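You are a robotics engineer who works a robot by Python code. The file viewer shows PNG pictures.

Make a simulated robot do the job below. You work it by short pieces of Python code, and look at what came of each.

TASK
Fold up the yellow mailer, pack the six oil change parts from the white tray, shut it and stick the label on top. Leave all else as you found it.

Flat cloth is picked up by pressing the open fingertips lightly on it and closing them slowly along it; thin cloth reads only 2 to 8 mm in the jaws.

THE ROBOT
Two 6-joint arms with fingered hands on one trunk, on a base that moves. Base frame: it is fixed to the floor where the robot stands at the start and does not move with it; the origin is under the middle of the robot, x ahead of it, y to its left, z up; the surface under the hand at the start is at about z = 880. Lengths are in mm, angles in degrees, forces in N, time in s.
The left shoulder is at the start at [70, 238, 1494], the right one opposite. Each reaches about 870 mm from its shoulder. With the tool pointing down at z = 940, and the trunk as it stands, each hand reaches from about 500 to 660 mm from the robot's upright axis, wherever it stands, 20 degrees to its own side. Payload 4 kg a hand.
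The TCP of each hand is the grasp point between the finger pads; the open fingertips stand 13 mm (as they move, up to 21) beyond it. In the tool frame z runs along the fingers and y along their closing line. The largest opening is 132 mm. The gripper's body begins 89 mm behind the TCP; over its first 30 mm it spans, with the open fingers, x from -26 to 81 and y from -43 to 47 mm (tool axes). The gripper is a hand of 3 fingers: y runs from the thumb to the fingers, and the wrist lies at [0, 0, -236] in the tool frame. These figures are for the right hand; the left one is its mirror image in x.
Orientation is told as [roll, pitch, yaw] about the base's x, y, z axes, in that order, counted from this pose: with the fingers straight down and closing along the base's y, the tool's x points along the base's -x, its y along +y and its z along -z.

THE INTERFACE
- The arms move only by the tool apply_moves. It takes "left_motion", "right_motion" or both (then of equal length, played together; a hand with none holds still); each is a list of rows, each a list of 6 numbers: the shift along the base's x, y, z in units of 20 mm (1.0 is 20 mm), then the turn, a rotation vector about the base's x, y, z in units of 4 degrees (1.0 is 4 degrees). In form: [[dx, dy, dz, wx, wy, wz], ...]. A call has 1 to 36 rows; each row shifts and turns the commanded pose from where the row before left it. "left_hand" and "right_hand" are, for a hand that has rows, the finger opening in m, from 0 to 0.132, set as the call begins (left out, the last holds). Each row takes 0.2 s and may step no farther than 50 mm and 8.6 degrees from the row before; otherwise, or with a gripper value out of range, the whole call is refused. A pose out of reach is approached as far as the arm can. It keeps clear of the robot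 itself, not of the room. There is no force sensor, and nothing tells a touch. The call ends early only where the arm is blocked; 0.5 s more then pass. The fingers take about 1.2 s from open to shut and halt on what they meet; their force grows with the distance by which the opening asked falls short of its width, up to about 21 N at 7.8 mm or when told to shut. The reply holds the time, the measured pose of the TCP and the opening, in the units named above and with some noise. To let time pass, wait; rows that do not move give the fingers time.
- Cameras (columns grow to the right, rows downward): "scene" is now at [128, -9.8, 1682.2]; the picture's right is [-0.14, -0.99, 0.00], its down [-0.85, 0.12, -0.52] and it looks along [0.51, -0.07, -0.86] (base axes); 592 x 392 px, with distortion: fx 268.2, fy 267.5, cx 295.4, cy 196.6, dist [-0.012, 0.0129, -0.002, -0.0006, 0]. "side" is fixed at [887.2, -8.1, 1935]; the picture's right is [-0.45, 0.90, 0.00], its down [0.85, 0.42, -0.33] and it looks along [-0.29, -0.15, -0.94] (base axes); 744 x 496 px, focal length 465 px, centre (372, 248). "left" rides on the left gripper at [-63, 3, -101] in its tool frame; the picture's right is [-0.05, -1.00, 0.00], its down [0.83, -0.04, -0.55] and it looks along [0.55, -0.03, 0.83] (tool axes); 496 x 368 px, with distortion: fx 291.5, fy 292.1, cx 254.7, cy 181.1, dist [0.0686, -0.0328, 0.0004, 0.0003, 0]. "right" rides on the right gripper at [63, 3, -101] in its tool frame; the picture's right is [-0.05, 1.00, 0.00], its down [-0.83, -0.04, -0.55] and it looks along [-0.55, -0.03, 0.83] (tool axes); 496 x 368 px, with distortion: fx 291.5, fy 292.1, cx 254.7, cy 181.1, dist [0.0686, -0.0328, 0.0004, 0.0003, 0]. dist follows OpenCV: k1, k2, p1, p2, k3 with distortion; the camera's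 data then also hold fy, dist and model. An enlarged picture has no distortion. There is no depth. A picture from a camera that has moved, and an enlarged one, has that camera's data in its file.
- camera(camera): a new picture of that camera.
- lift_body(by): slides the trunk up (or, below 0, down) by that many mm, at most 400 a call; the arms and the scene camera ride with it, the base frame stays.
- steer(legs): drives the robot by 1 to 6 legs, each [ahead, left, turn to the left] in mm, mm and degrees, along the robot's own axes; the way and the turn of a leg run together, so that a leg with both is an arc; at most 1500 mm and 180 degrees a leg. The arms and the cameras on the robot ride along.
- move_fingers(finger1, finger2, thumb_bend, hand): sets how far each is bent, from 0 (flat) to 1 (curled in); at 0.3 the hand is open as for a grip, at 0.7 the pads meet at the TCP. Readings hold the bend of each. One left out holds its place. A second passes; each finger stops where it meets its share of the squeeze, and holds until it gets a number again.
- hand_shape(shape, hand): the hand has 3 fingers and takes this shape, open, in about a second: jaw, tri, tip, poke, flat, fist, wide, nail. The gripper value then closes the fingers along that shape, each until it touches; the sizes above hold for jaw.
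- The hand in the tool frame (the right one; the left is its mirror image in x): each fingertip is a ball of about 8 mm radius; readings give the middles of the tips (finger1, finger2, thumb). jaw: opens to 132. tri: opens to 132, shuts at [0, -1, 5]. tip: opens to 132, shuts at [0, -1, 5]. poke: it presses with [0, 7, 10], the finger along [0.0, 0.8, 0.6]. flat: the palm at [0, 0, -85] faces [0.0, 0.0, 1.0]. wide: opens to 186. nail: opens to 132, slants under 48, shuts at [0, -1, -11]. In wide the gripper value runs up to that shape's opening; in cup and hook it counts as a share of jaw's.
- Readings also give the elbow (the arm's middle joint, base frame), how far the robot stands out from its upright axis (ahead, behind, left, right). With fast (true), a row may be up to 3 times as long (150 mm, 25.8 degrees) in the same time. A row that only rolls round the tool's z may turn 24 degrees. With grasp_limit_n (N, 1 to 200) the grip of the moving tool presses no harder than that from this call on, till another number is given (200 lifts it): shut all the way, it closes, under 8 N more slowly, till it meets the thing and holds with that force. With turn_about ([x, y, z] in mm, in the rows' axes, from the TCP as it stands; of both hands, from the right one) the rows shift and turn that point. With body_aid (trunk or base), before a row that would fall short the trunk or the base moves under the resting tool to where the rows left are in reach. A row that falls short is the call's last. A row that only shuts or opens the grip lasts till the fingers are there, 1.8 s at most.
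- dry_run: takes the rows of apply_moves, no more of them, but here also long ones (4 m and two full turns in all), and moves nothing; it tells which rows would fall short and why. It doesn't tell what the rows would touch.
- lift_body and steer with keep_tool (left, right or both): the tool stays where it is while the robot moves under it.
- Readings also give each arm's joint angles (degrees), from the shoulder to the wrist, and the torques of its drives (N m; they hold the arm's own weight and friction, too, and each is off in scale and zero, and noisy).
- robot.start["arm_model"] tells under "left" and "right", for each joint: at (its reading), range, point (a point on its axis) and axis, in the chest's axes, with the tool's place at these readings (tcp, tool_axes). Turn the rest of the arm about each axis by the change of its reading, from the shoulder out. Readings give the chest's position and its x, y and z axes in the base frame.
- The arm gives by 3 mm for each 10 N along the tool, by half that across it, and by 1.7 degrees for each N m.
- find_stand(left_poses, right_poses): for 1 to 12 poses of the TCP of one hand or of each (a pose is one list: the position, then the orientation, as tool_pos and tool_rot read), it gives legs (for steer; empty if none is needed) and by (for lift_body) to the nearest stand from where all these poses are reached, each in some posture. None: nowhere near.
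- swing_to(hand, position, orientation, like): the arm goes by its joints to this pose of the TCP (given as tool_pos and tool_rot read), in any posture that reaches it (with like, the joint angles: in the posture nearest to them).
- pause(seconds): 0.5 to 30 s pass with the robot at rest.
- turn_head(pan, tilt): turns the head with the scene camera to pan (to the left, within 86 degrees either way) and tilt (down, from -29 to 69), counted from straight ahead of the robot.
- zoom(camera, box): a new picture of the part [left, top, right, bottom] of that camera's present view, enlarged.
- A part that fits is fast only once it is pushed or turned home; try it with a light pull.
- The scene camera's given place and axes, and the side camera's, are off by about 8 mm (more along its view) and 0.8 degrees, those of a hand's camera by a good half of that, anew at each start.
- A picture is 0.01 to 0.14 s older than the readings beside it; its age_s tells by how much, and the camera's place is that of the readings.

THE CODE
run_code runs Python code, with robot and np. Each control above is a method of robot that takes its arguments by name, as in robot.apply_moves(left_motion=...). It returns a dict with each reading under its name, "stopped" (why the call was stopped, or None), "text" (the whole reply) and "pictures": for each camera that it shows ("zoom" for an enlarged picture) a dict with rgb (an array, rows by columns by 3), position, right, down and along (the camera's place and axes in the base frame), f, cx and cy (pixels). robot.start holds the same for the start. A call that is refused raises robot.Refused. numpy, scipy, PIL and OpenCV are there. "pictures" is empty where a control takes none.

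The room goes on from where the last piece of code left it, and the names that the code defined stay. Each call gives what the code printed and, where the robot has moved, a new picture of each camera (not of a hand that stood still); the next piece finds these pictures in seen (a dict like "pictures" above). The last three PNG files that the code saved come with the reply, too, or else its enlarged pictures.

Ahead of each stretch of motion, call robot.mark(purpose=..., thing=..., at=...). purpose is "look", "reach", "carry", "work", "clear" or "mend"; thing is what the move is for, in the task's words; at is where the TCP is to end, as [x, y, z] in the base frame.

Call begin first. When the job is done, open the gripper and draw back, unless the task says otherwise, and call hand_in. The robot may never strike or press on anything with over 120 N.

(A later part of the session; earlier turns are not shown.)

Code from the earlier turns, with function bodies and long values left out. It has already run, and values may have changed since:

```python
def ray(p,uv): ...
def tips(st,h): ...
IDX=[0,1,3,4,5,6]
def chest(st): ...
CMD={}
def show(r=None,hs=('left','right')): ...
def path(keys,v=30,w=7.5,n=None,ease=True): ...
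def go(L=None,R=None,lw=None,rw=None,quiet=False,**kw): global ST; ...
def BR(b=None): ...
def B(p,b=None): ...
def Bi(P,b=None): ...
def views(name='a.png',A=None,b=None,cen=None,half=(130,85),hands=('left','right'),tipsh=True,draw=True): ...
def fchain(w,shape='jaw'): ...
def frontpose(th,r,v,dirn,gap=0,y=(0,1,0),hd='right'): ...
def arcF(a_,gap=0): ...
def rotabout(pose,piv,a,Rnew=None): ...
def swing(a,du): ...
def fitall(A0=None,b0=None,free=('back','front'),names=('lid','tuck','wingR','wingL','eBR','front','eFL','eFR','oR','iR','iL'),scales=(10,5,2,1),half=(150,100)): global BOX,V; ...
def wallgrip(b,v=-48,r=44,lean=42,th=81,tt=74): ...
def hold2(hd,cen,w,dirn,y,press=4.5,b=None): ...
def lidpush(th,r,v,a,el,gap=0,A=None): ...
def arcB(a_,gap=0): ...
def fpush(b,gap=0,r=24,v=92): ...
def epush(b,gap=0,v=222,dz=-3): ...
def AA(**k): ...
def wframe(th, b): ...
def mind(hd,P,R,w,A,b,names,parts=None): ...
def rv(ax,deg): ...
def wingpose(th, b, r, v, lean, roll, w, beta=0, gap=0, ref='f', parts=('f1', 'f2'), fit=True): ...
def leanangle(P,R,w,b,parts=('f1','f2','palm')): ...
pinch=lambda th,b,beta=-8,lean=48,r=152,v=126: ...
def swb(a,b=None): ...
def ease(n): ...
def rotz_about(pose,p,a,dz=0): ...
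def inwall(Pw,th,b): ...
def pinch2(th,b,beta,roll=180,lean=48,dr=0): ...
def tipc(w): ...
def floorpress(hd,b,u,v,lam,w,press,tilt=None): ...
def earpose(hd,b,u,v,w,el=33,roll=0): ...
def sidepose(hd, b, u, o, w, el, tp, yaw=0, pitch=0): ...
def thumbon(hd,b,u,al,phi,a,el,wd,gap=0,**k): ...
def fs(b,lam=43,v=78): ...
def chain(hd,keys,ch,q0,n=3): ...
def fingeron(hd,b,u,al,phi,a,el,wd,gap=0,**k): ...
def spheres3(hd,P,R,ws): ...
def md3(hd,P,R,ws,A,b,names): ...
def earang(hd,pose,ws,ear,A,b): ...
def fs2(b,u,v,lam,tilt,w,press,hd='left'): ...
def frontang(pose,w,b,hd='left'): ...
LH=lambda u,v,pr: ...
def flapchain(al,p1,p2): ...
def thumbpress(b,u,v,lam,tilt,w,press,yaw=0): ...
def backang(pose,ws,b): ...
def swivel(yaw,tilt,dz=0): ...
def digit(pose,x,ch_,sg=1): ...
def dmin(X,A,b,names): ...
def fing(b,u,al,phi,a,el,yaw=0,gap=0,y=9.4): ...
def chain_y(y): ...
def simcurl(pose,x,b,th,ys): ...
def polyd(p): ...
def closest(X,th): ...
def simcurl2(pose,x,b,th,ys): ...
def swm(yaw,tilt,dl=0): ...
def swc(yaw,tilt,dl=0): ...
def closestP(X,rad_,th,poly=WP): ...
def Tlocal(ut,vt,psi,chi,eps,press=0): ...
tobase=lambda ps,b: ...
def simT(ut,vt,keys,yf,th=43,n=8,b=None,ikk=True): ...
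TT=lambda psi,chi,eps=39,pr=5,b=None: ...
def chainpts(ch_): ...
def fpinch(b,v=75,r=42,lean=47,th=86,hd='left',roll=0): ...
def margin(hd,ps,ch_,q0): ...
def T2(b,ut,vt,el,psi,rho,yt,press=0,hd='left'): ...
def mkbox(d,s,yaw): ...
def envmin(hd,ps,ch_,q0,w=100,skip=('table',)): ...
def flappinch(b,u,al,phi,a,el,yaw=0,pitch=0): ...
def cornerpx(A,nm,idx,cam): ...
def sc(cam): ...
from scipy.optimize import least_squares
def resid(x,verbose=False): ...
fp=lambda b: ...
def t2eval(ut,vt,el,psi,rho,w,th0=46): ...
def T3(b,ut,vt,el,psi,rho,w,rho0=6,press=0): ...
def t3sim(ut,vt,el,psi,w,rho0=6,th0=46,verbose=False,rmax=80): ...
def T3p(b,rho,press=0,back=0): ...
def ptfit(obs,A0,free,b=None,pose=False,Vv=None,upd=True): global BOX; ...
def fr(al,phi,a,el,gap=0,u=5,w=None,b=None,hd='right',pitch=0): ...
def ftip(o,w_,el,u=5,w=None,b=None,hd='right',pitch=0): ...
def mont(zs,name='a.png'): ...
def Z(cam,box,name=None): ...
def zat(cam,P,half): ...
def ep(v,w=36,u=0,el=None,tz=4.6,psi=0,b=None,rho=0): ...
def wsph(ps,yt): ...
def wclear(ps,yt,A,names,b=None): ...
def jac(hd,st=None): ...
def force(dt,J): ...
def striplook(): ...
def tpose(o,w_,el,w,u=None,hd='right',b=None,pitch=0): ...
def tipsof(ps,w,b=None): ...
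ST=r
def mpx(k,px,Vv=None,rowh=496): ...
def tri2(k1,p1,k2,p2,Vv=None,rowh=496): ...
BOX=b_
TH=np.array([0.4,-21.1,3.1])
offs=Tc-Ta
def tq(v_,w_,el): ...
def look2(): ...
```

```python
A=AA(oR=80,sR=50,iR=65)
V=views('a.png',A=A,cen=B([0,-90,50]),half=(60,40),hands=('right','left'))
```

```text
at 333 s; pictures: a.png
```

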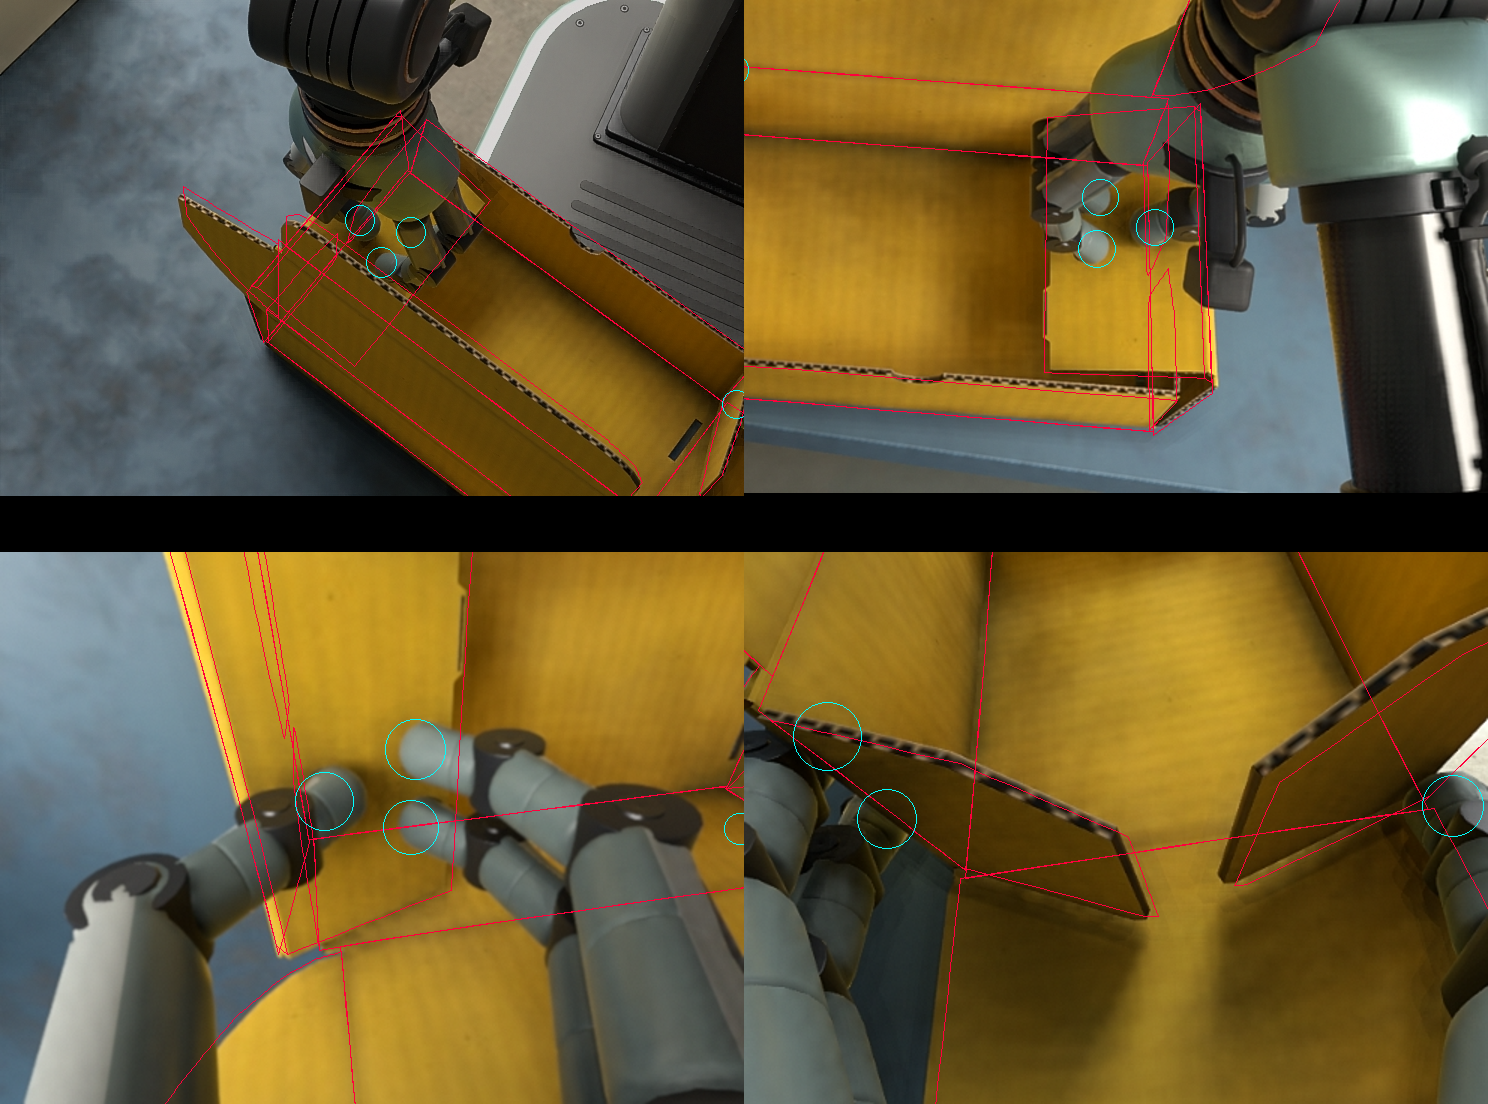

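```python
def fq(o,w_,el,ft=(0,9,4.5),u=0,hd='right',off=None,b=None):
    off=offs if off is None else off
    return sidepose(hd,b or BOX,u+off[0],o,w_+off[2],el,ft)
k1=tq(-106,88,79); k2=fq(120,96,65)
ps=path([CMD['right'],k1,k2],v=14,w=5)
print(len(ps)); print(envmin('right',ps,chest(ST),np.array(ST['right_joint angles'])))
robot.mark(purpose='mend',thing='yellow mailer: right side wall, regain the crest',at=[round(float(x)) for x in k2[0]])
go(R=ps,rw=4)
print(Bi(tips(ST,'right')))
V=views('a.png',A=AA(oR=75,sR=45,iR=65),cen=B([0,-90,50]),half=(60,40),hands=('right','left'))
```

```text
6
Traceback (most recent call last):
  File "code212", line 7, in <module>
    print(len(ps)); print(envmin('right',ps,chest(ST),np.array(ST['right_joint angles'])))
                          ~~~~~~^^^^^^^^^^^^^^^^^^^^^^^^^^^^^^^^^^^^^^^^^^^^^^^^^^^^^^^^^
  File "code138", line 11, in envmin
    q,e,pts=ik(hd,*ps,q0,ch_); N,X,r=spheres(hd,*ps,w,'jaw',pts); D=env(X)
            ~~^^^^^^^^^^^^^^^
TypeError: ik() takes from 5 to 6 positional arguments but 9 were given
at 333 s; pictures: none, as the robot has not moved
```

```python
print(envmin('right',k2,chest(ST),np.array(ST['right_joint angles'])))
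robot.mark(purpose='mend',thing='yellow mailer: right side wall, regain the crest',at=[round(float(x)) for x in k2[0]])
go(R=ps,rw=4)
print(Bi(tips(ST,'right')))
V=views('a.png',A=AA(oR=75,sR=45,iR=65),cen=B([0,-90,50]),half=(60,40),hands=('right','left'))
```

```text
(23, 83, 'sign', 'wrist', array([-12.4,  26.5,   0. , 118.3,  49. , -91.7, -61.6]))
t 334.2 stopped None base [170.4, 75.5, 0.1] chest z 1431.4
right [ 537.2 -148.2  978.8] err [-1.6 -1.4  2.1] [0.1 0.2 0.5] w 4.9 q [-13.4  27.6 119.8  49.9 -91.5 -60.9] 
    tq [4.63, 5.58, 6.42, 0.38, 0.25, 0.05] tips [[11.7, 10.0, 5.4], [-12.5, 10.1, 5.7], [-0.5, -11.3, 4.3]]
[[ -10.1 -120.5   95.4]
 [  14.1 -120.1   95.1]
 [   2.2 -140.2   87.3]]
at 334 s; pictures: scene, right, side, a.png
```

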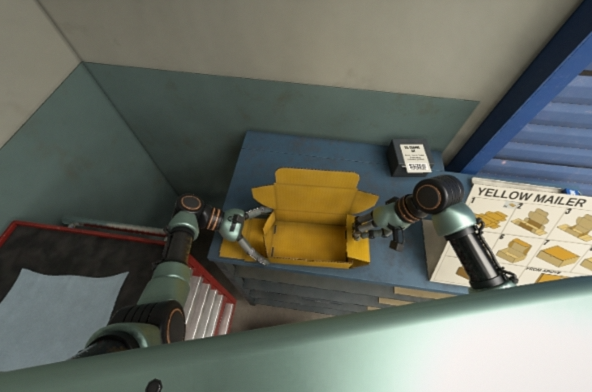

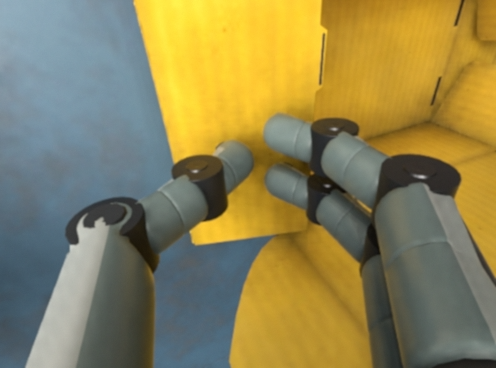

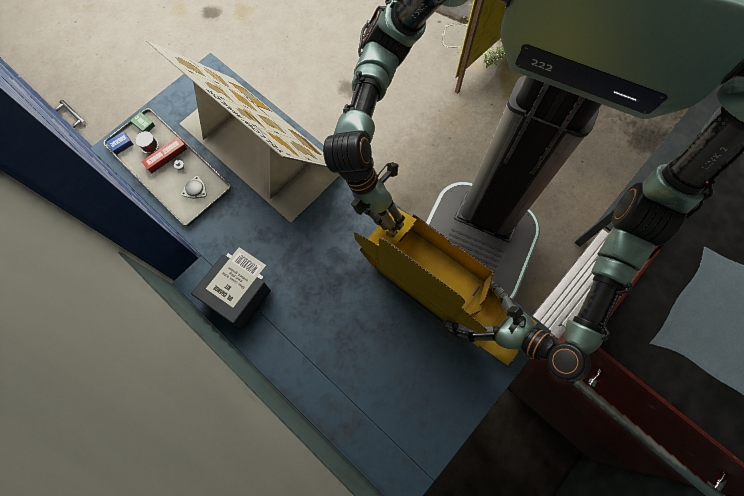

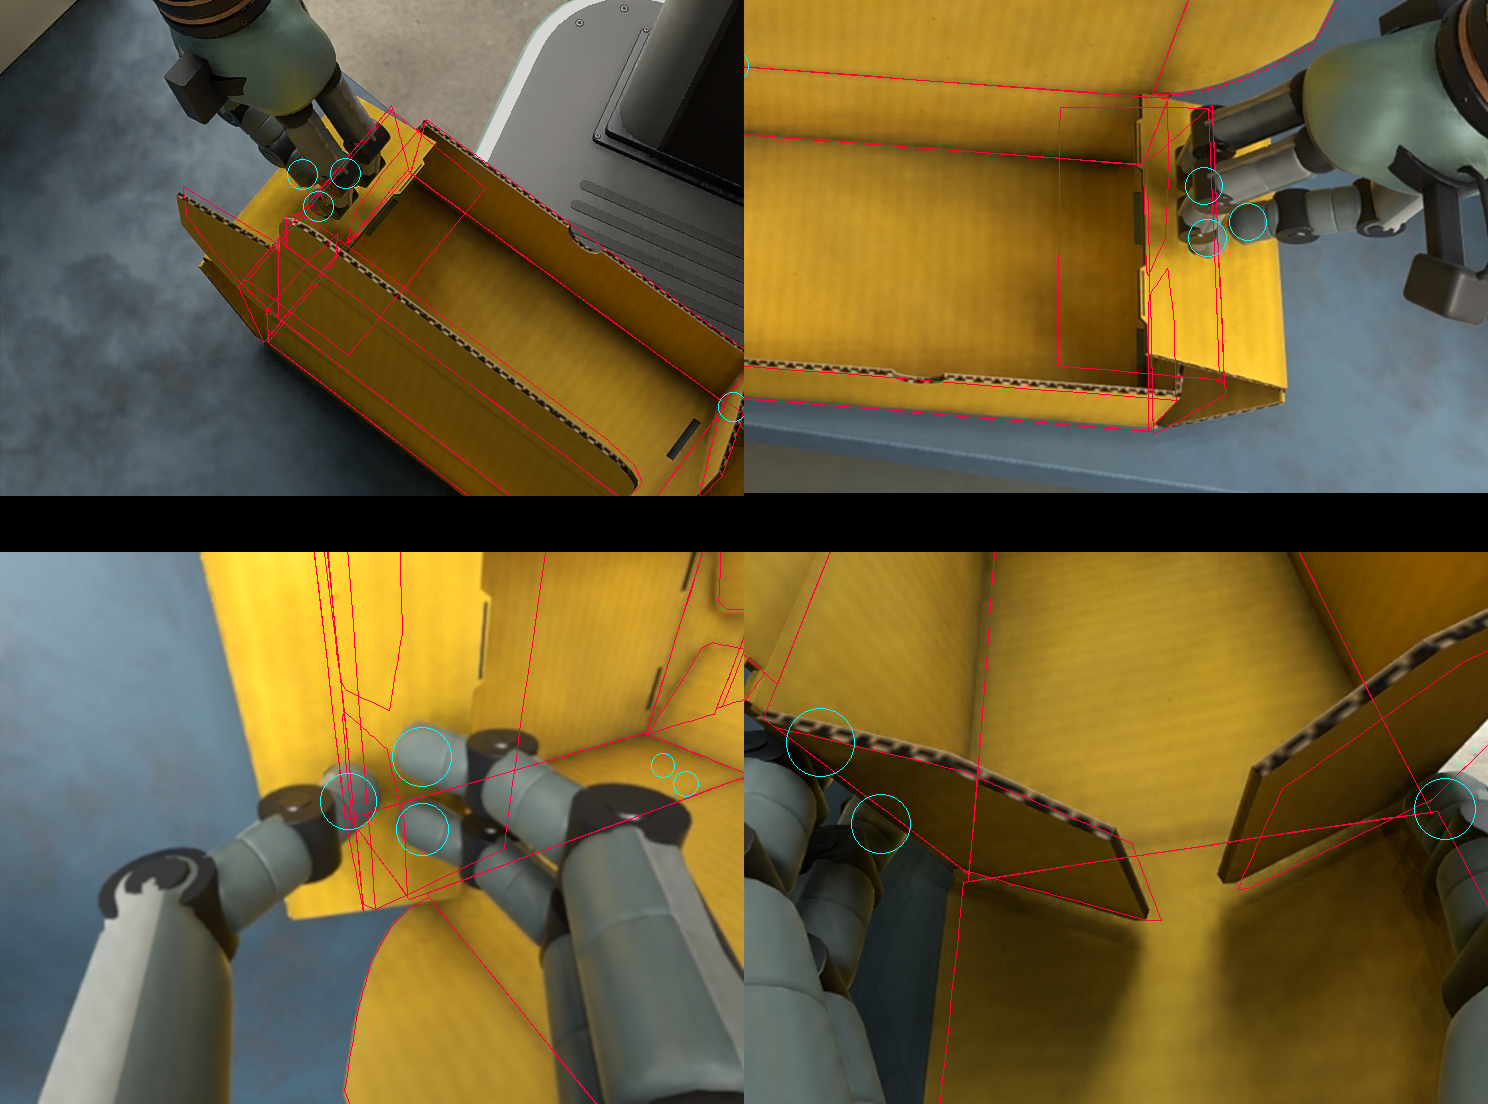

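```python
V=views('a.png',A=AA(oR=48,sR=45,iR=62),cen=B([0,-120,50]),half=(55,36),hands=('right',))
```

```text
at 334 s; pictures: a.png
```

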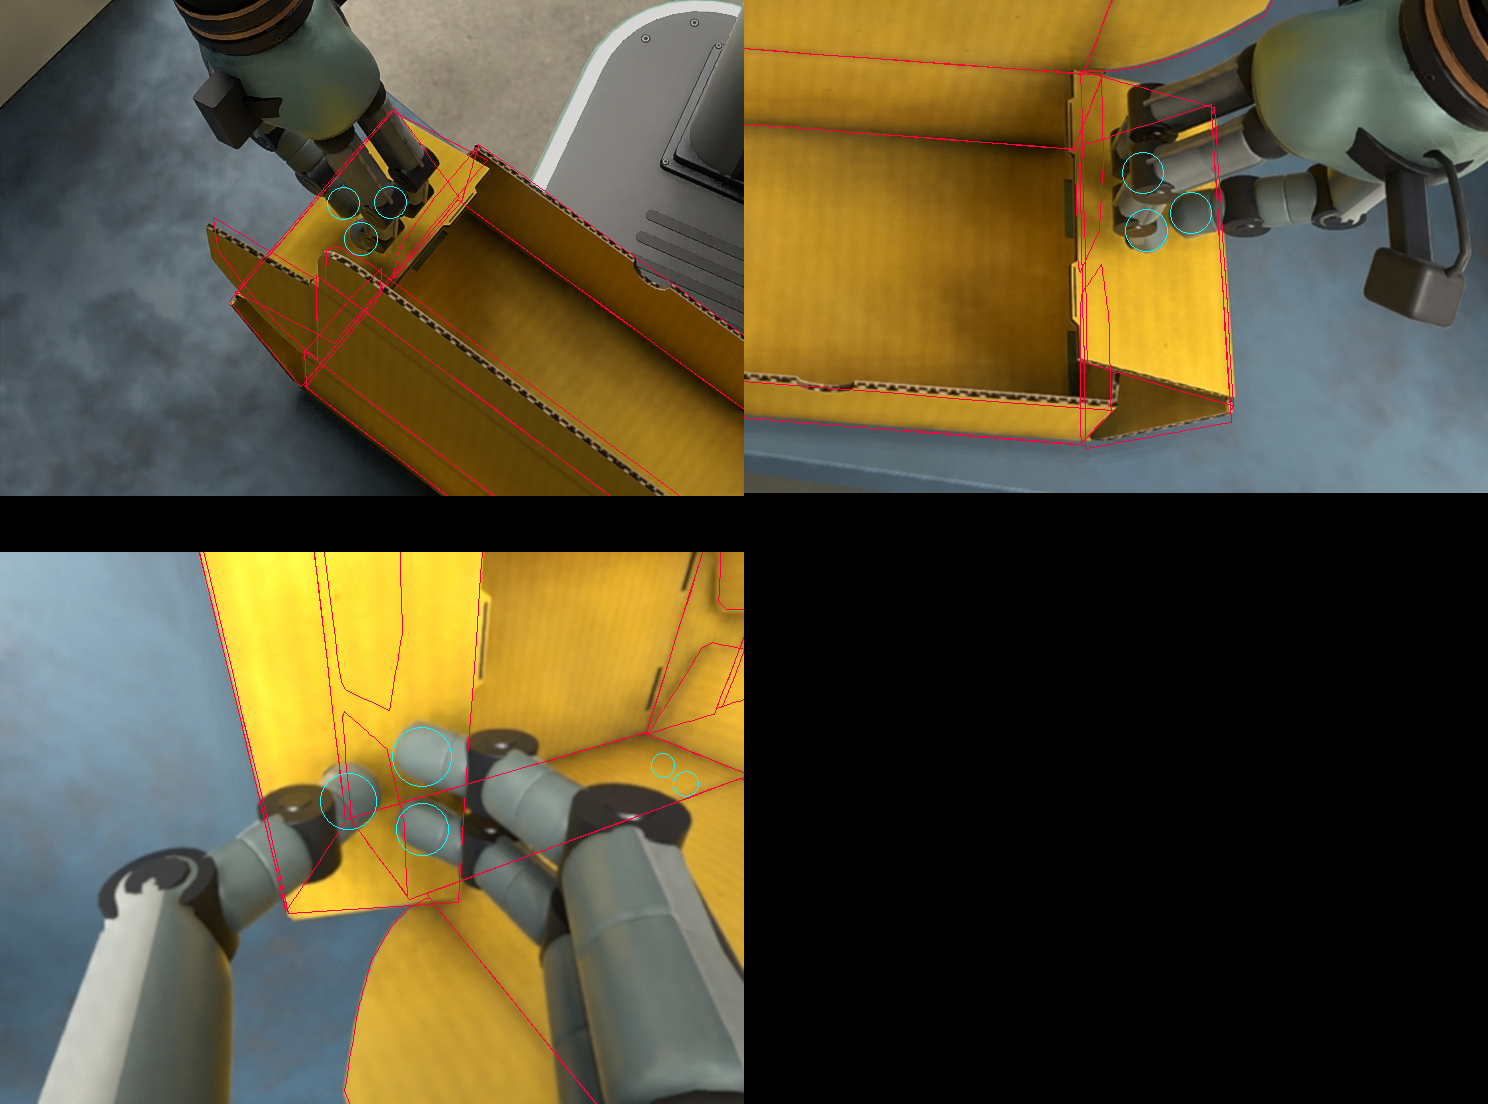

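```python
def chain2(al,s,i):
    d=lambda a:np.array([np.cos(np.radians(a)),np.sin(np.radians(a))])
    H0=np.array([113.5,-1.]);H1=H0+70*d(al);H2=H1+6.3*d(al+s);H3=H2+67.7*d(al+s+i);return [H0,H1,H2,H3]
def dseg(p,a,b):
    t=np.clip((p-a)@(b-a)/((b-a)@(b-a)),0,1);return np.linalg.norm(p-a-t*(b-a))
def dch(p,ch): return min(dseg(p,a,b) for a,b in zip(ch,ch[1:]))
FT=np.array([0,10,5.5]);TT=np.array([0,-11.3,4.3])
def thumb_of(f,el,ft=FT,tt=TT):
    e=np.radians(el);y=np.array([-np.sin(e),np.cos(e)]);z=np.array([-np.cos(e),-np.sin(e)])
    return f+y*(tt[1]-ft[1])+z*(tt[2]-ft[2])
def notch(al,s,i,el,pf=0,pt=0):
    ch=chain2(al,s,i)
    r=least_squares(lambda f:[dch(f,ch)-9.5+pf,dch(thumb_of(f,el),ch)-9.5+pt],ch[2]+[-6,10]);return r.x
for al in(48,55,62,70,78,84,90):
    f=notch(al,45,62,65);print(al,f,thumb_of(f,65),chain2(al,45,62)[2:])
for s in(45,60,75,90):
    f=notch(90,s,62,65);print(s,f,thumb_of(f,65),chain2(90,s,62)[2])
print(envmin('right',fq(165,72,65,FT),chest(ST),np.array(ST['right_joint angles'])))
```

```text
48 [98.  95.4] [117.8  87.5] [array([160. ,  57.3]), array([98.7, 85.9])]
55 [140.   76.6] [159.8  68.7] [array([152.6,  62.5]), array([88.2, 83.5])]
62 [133.4  78.7] [153.2  70.8] [array([144.5,  66.8]), array([78.1, 79.7])]
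70 [124.5  80.5] [144.3  72.6] [array([134.8,  70.5]), array([67.2, 74. ])]
78 [115.6  81.5] [135.4  73.6] [array([124.6,  72.8]), array([57.2, 66.9])]
84 [109.   81.7] [128.8  73.7] [array([116.9,  73.5]), array([50.4, 60.6])]
90 [102.1  81.3] [121.9  73.4] [array([109. ,  73.5]), array([44.3, 53.7])]
45 [102.1  81.3] [121.9  73.4] [109.   73.5]
60 [102.7  80. ] [122.5  72.1] [108.   72.2]
75 [103.  79.] [122.8  71.1] [107.4  70.6]
90 [103.2  77.6] [123.   69.7] [107.2  69. ]
(30, 39, 'sign', 'wrist', array([-16.7,  36.7,   0. , 113.7,  57.3, -81.6, -64.2]))
at 334 s; pictures: none, as the robot has not moved
```

```python
def notch(al,s,i,el,pf=0,pt=0,ft=FT,tt=TT):
    ch=chain2(al,s,i)
    def r(f):
        d=ch[3]-ch[2];d=d/np.linalg.norm(d);return [dseg(f,ch[2],ch[3])-9.5+pf,dch(thumb_of(f,el,ft,tt),ch)-9.5+pt]
    return least_squares(r,ch[2]+[-9,12],bounds=(ch[2]+[-14,2],ch[2]+[0,25])).x
fs=[(147,84),(152,73)]+[tuple(notch(al,45,62,65,pf,.3)) for al,pf in((48,2.5),(55,2),(62,1.5),(70,1),(78,.7),(84,.7),(89,.7))]
print(np.round(fs,1))
ks=[CMD['right']]+[fq(*f,65,FT) for f in fs]
ks[1]=(*ks[1],16)
ps=path(ks,v=8,w=5);print(len(ps))
robot.mark(purpose='work',thing='yellow mailer: right side wall, fold up',at=[round(float(x)) for x in ps[-1][0]])
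go(R=ps)
print(Bi(tips(ST,'right')))
V=views('a.png',A=AA(oR=89,sR=45,iR=62),cen=B([0,-100,50]),half=(55,36),hands=('right','left'))
```

```text
[[147.   84. ]
 [152.   73. ]
 [147.4  70.9]
 [141.2  74.1]
 [133.6  77.1]
 [124.6  79.5]
 [115.7  80.8]
 [109.1  81. ]
 [103.3  80.7]]
11
t 336.8 stopped None base [170.4, 75.6, 0.1] chest z 1431.0
right [ 541.1 -132.2  965.9] err [-1.1 -0.4  4.1] [0.  0.1 0.5] w 4.8 q [-12.4  21.3 118.   44.4 -93.4 -64. ] 
    tq [4.89, 3.61, 6.01, 0.39, 0.19, -0.04] tips [[11.7, 10.0, 5.4], [-12.1, 8.9, 4.8], [-0.5, -11.3, 4.3]]
[[  -9.8 -104.1   82.5]
 [  14.  -105.1   82.5]
 [   2.5 -123.7   74.4]]
at 337 s; pictures: scene, right, side, a.png
```

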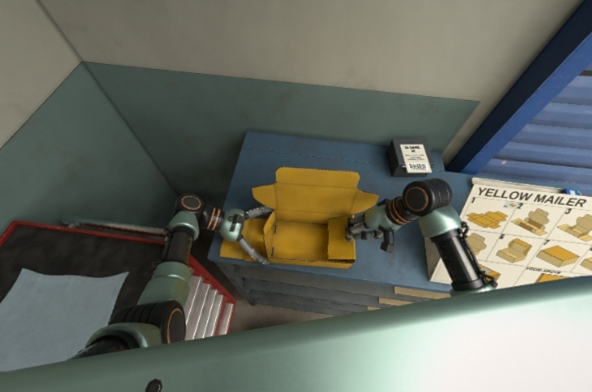

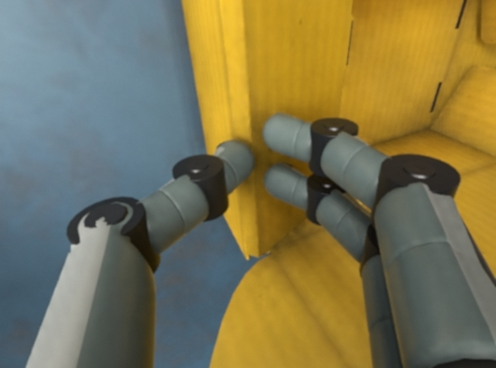

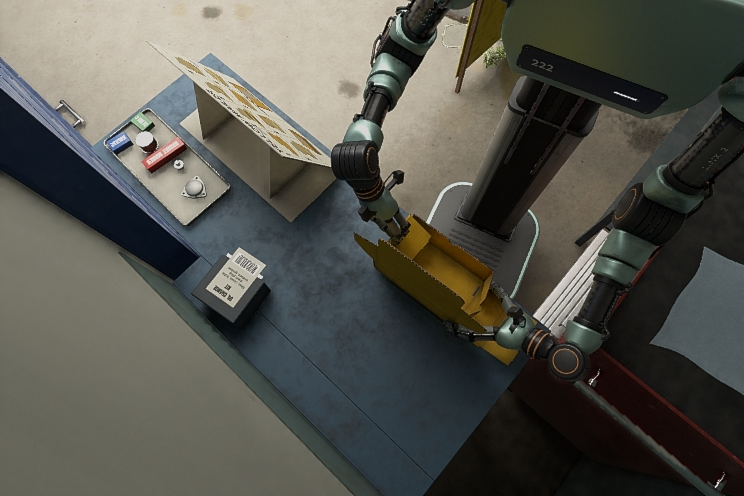

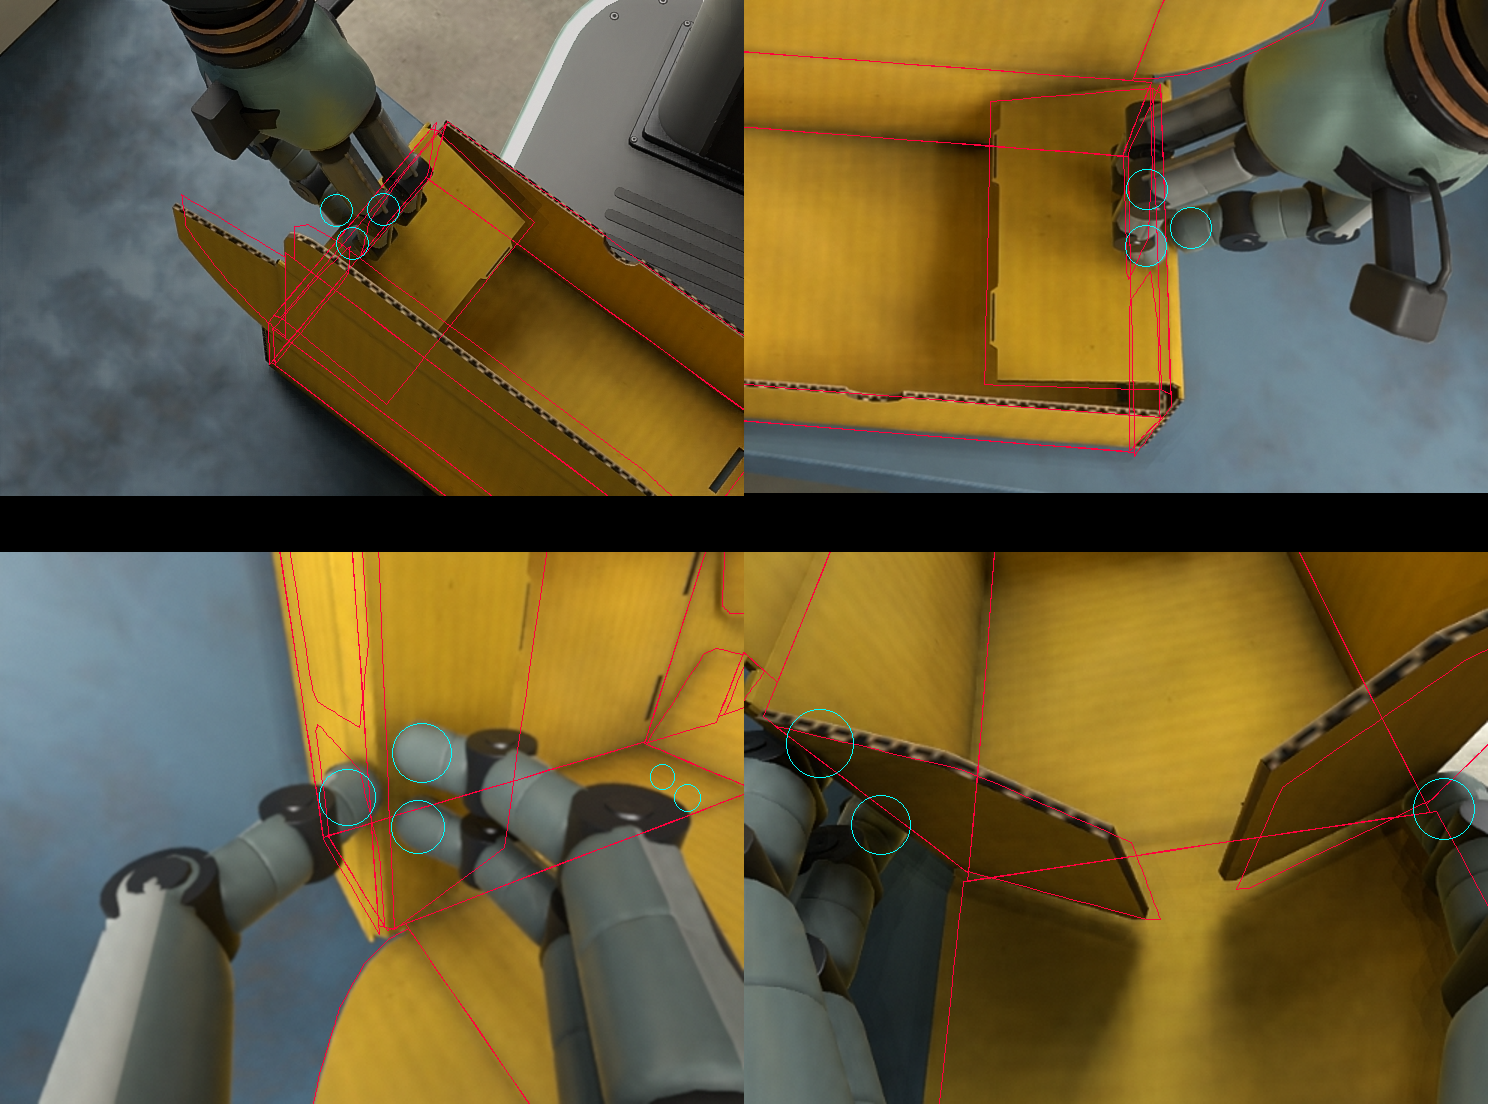

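```python
free=np.array([ST['right_joint torques'][i] for i in IDX])
robot.mark(purpose='work',thing='yellow mailer: right side wall, press its top down',at=[round(float(x)) for x in fq(101,70,65,FT)[0]])
go(R=[fq(102,78,65,FT),fq(101.5,74,65,FT),fq(101.5,70,65,FT)])
print(Bi(tips(ST,'right')),force(np.array([ST['right_joint torques'][i] for i in IDX])-free,jac('right')))
def look2():
    mont([zat('right',B([64,-106,69]),25),zat('scene',B([-20,-90,50]),30)])
look2()
```

```text
t 337.9 stopped None base [170.4, 75.5, 0.1] chest z 1431.5
right [ 540.3 -131.9  960.9] err [-2.3 -1.8  9.7] [ 0.1 -0.1  0.6] w 4.9 q [-12.4  20.7 117.   43.8 -92.6 -65.1] 
    tq [-0.82, 2.0, 0.66, 0.06, 0.17, 0.03] tips [[12.2, 10.9, 4.4], [-12.2, 11.5, 4.4], [0.3, -4.9, 1.7]]
[[ -11.2 -103.6   78.7]
 [  13.2 -102.8   79. ]
 [   0.9 -118.9   74.5]] [ 0.7 -5.8 19.3]
at 338 s; pictures: scene, right, side, a.png
```

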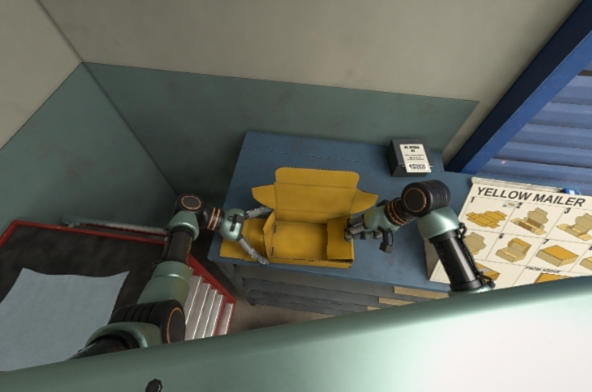

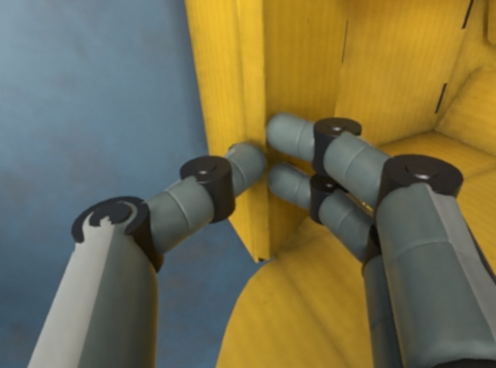

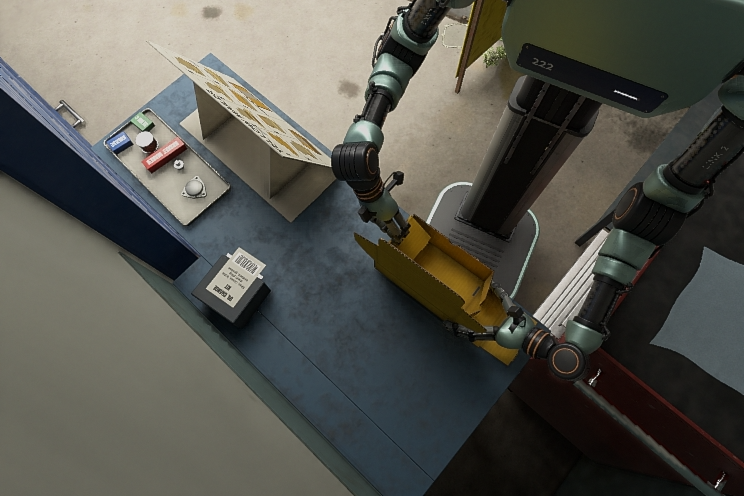

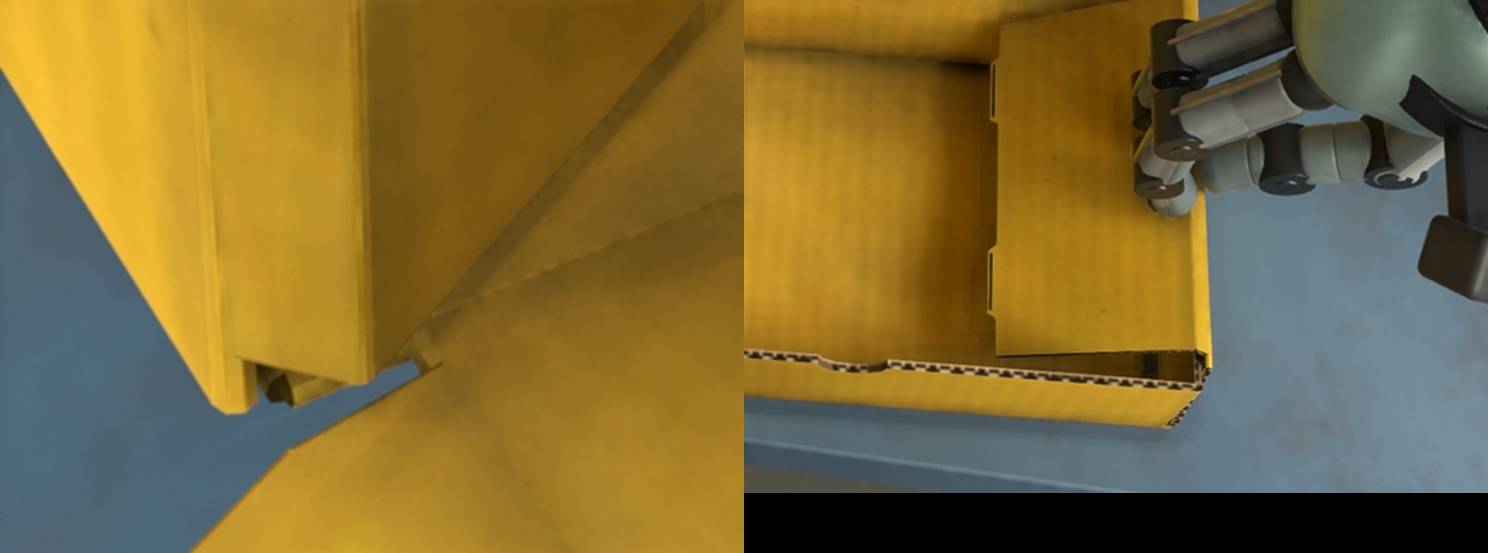

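```python
def onu(p,uv,u,sc_=1):
    d=ray(p,np.array(uv)/sc_-.5);d=d[1] if isinstance(d,tuple) else d
    o=Bi(p['position']);dd=d@BR();t=(u-o[0])/dd[0];return o+t*dd
p=zat('right',B([64,-106,69]),25);sc_=744/p['rgb'].shape[1]
for uv in[(237,357),(367,385),(225,413),(440,310),(700,0)]: print(uv,onu(p,uv,65,sc_))
```

```text
(237, 357) [  65.  -114.4   69.4]
(367, 385) [  65.  -109.4   74. ]
(225, 413) [  65.  -116.5   72.4]
(440, 310) [  65.  -103.7   71.4]
(700, 0) [ 65.  -79.3  57.7]
at 338 s; pictures: 1579_zoom.png
```

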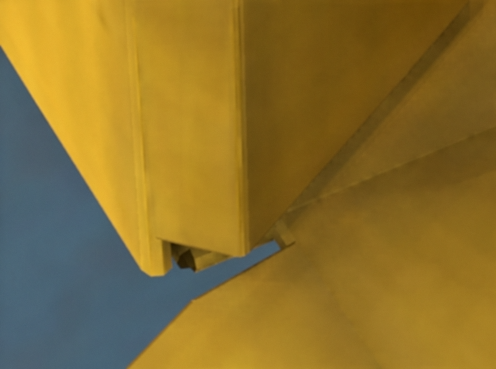

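```python
FT=np.array([0,8.3,5.]);TT=np.array([0,-9.2,4.])
ks=[CMD['right'],fq(104,83,63,FT),fq(108,85,56,FT),fq(108,85,56,FT),fq(108,82,56,FT),fq(107.5,78.5,56,FT)]
print(envmin('right',ks[2],chest(ST),np.array(ST['right_joint angles'])))
go(R=ks[1:],rw=0)
print(Bi(tips(ST,'right')),force(np.array([ST['right_joint torques'][i] for i in IDX])-free,jac('right')))
look2()
```

```text
(31, 58, 'sign', 'wrist', array([-14.3,  28.4,   0. , 113.3,  58.7, -82.5, -66.4]))
t 339.2 stopped None base [170.4, 75.6, 0.1] chest z 1432.1
right [ 539.  -133.3  962.8] err [-2.6  0.9  4.4] [ 0.2 -0.1  0.5] w 0.0 q [-15.6  29.3 114.4  59.3 -81.5 -66.6] 
    tq [3.3, 5.38, 3.82, 0.08, 0.0, -0.13] tips [[11.8, 6.6, 4.4], [-11.5, 6.1, 3.8], [-0.5, -3.8, 1.9]]
[[ -11.7 -109.    80.1]
 [  11.6 -109.6   80.3]
 [   0.7 -118.9   76.3]] [0.3 4.  3.4]
at 339 s; pictures: scene, right, side, a.png
```

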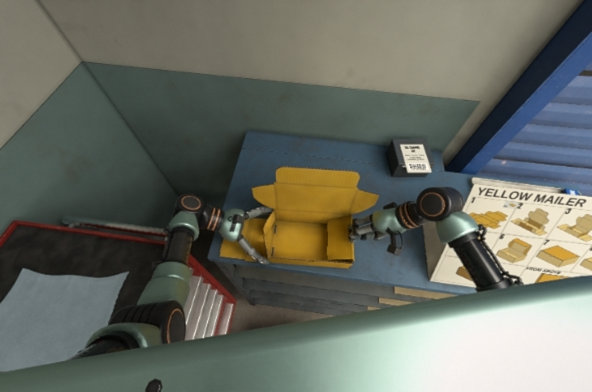

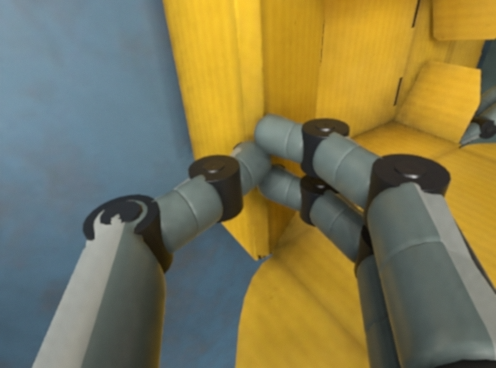

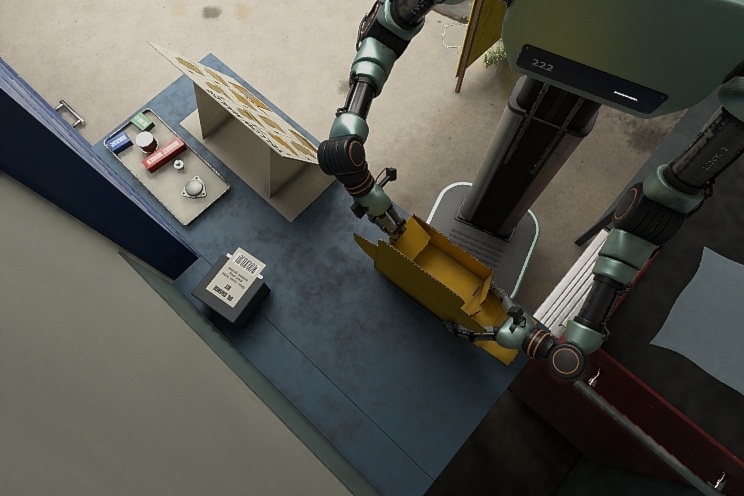

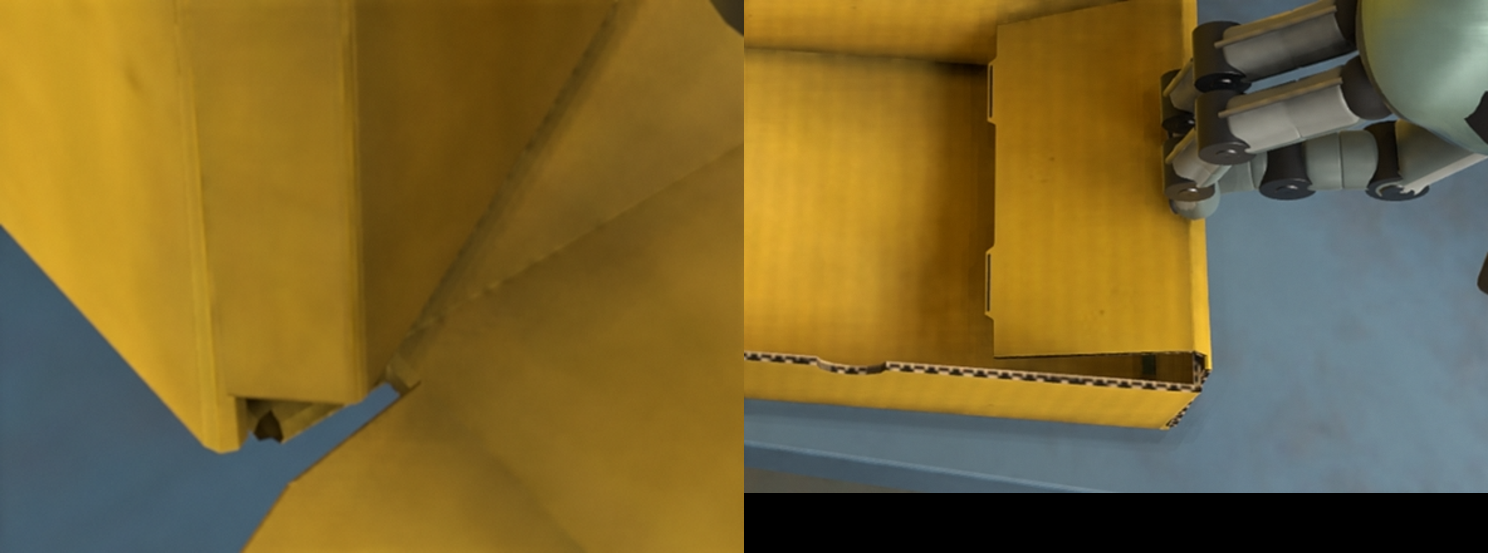

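```python
FT=np.array([0,6.3,4.1])
print(Bi(CMD['right'][0]+CMD['right'][1]@FT)-offs, ST['right_bend'])
go(R=[fq(108.6,76.5,59,FT),fq(108,75.5,64,FT),fq(107.3,75,69,FT)])
print(Bi(tips(ST,'right')),force(np.array([ST['right_joint torques'][i] for i in IDX])-free,jac('right')))
ST=robot.move_fingers(thumb_bend=0.62,hand='right');show(hs=['right'])
print(Bi(tips(ST,'right')),force(np.array([ST['right_joint torques'][i] for i in IDX])-free,jac('right')),ST['right_bend'])
look2()
```

```text
[  -0.  -109.7   78.1] [0.71, 0.71, 0.71]
t 340.1 stopped None base [170.4, 75.5, 0.1] chest z 1431.0
right [ 539.2 -131.9  963.7] err [-3.  -0.1  6.7] [ 0.3 -0.3  0.1] w 0.0 q [-11.8  17.8 118.7  38.  -96.6 -64.6] 
    tq [2.64, 3.04, 3.37, -0.31, -0.35, 0.05] tips [[12.4, 7.3, 5.0], [-11.6, 6.7, 4.3], [-0.1, -3.1, 1.6]]
[[ -12.3 -106.8   78.9]
 [  11.7 -107.6   79.4]
 [   0.2 -117.7   78.3]] [-0.1 -1.5  8.7]
t 341.4 stopped None base [170.4, 75.5, 0.1] chest z 1432.3
right [ 538.5 -135.6  967.2] err [-3.7 -3.8 10.2] [-0.4 -0.3  0.3] w 13.8 q [-11.6  17.8 119.2  37.4 -97.6 -64.3] 
    tq [0.47, 0.67, 0.93, 0.26, 0.1, -0.01] tips [[11.9, 6.9, 4.4], [-11.6, 6.7, 4.3], [-1.1, -18.8, 2.6]]
[[ -11.7 -111.2   82.6]
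 [  11.8 -111.4   82.8]
 [   1.4 -135.9   75.3]] [-0.8 -8.4 19.4] [0.71, 0.71, 0.62]
at 342 s; pictures: scene, right, side, a.png
```

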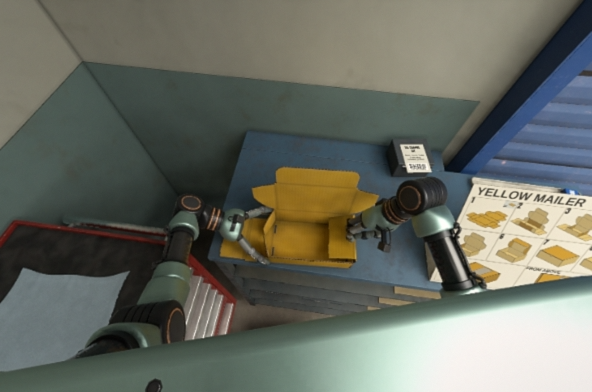

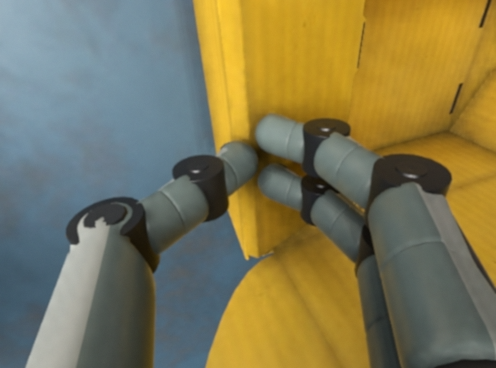

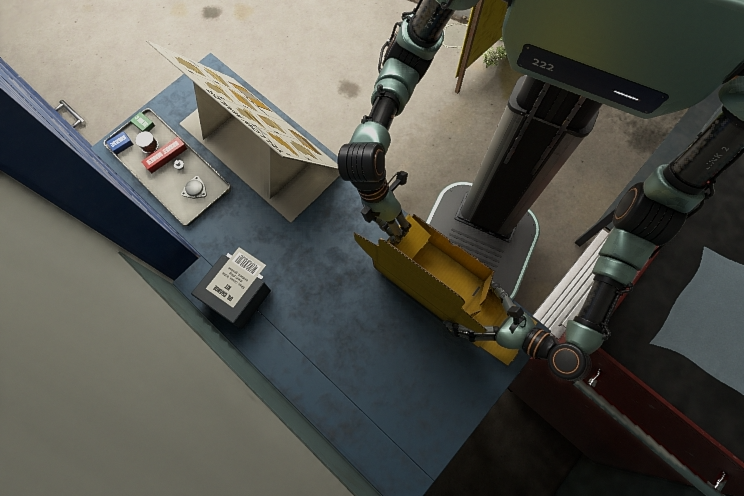

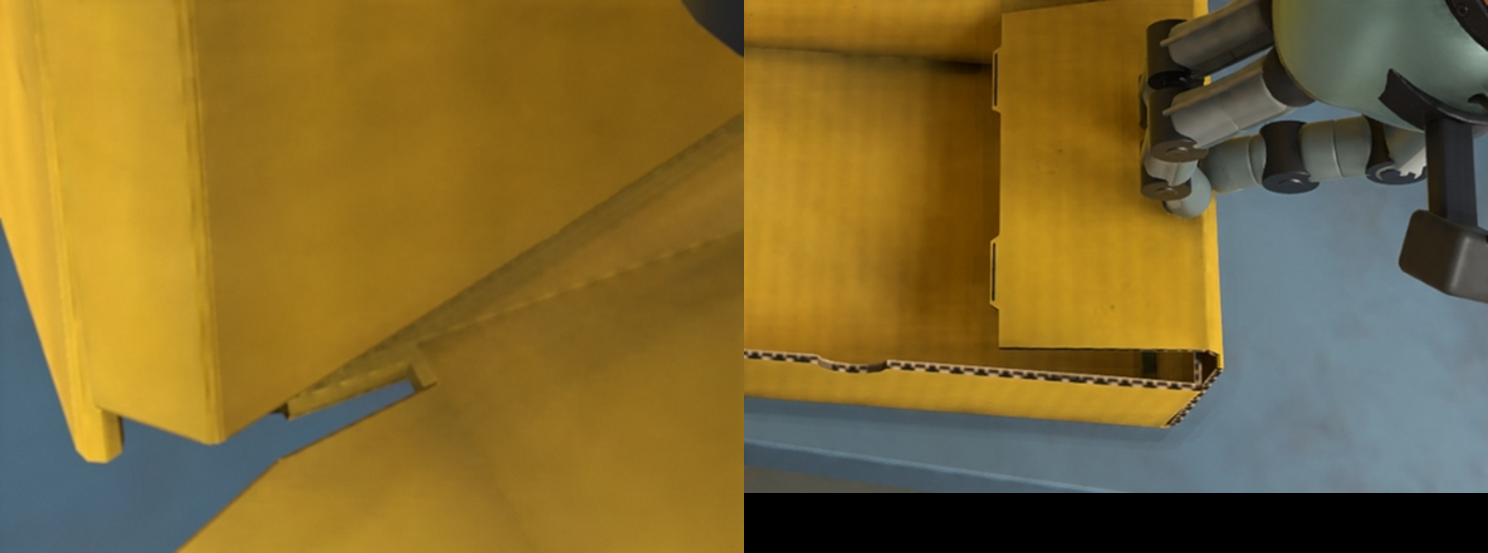

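```python
ST=robot.pause(seconds=0.5);show(hs=['right'])
def tf(hd='right'): return force(np.array([ST[hd+'_joint torques'][i] for i in IDX])-free,jac(hd))
print(Bi(tips(ST,'right')),tf(),ST['right_bend'])
p=zat('right',B([64,-112,69]),25);sc_=744/p['rgb'].shape[1]
V=views('a.png',A=AA(oR=86,sR=45,iR=62),cen=B([0,-100,60]),half=(40,26),hands=('right',))
```

```text
t 344.5 stopped None base [170.4, 75.5, 0.1] chest z 1432.1
right [ 538.7 -135.1  967.1] err [-3.5 -3.3 10.1] [-0.4 -0.3  0.3] w 7.3 q [-11.5  17.7 119.2  37.3 -97.6 -64.4] 
    tq [0.12, 1.6, 1.44, 0.14, 0.15, -0.08] tips [[11.9, 6.9, 4.4], [-11.6, 6.7, 4.3], [-0.2, -12.2, 2.8]]
[[ -11.7 -110.7   82.5]
 [  11.8 -110.8   82.7]
 [   0.6 -129.1   77.4]] [ 0.4 -5.9 17. ] [0.71, 0.71, 0.67]
at 346 s; pictures: scene, right, side, a.png
```

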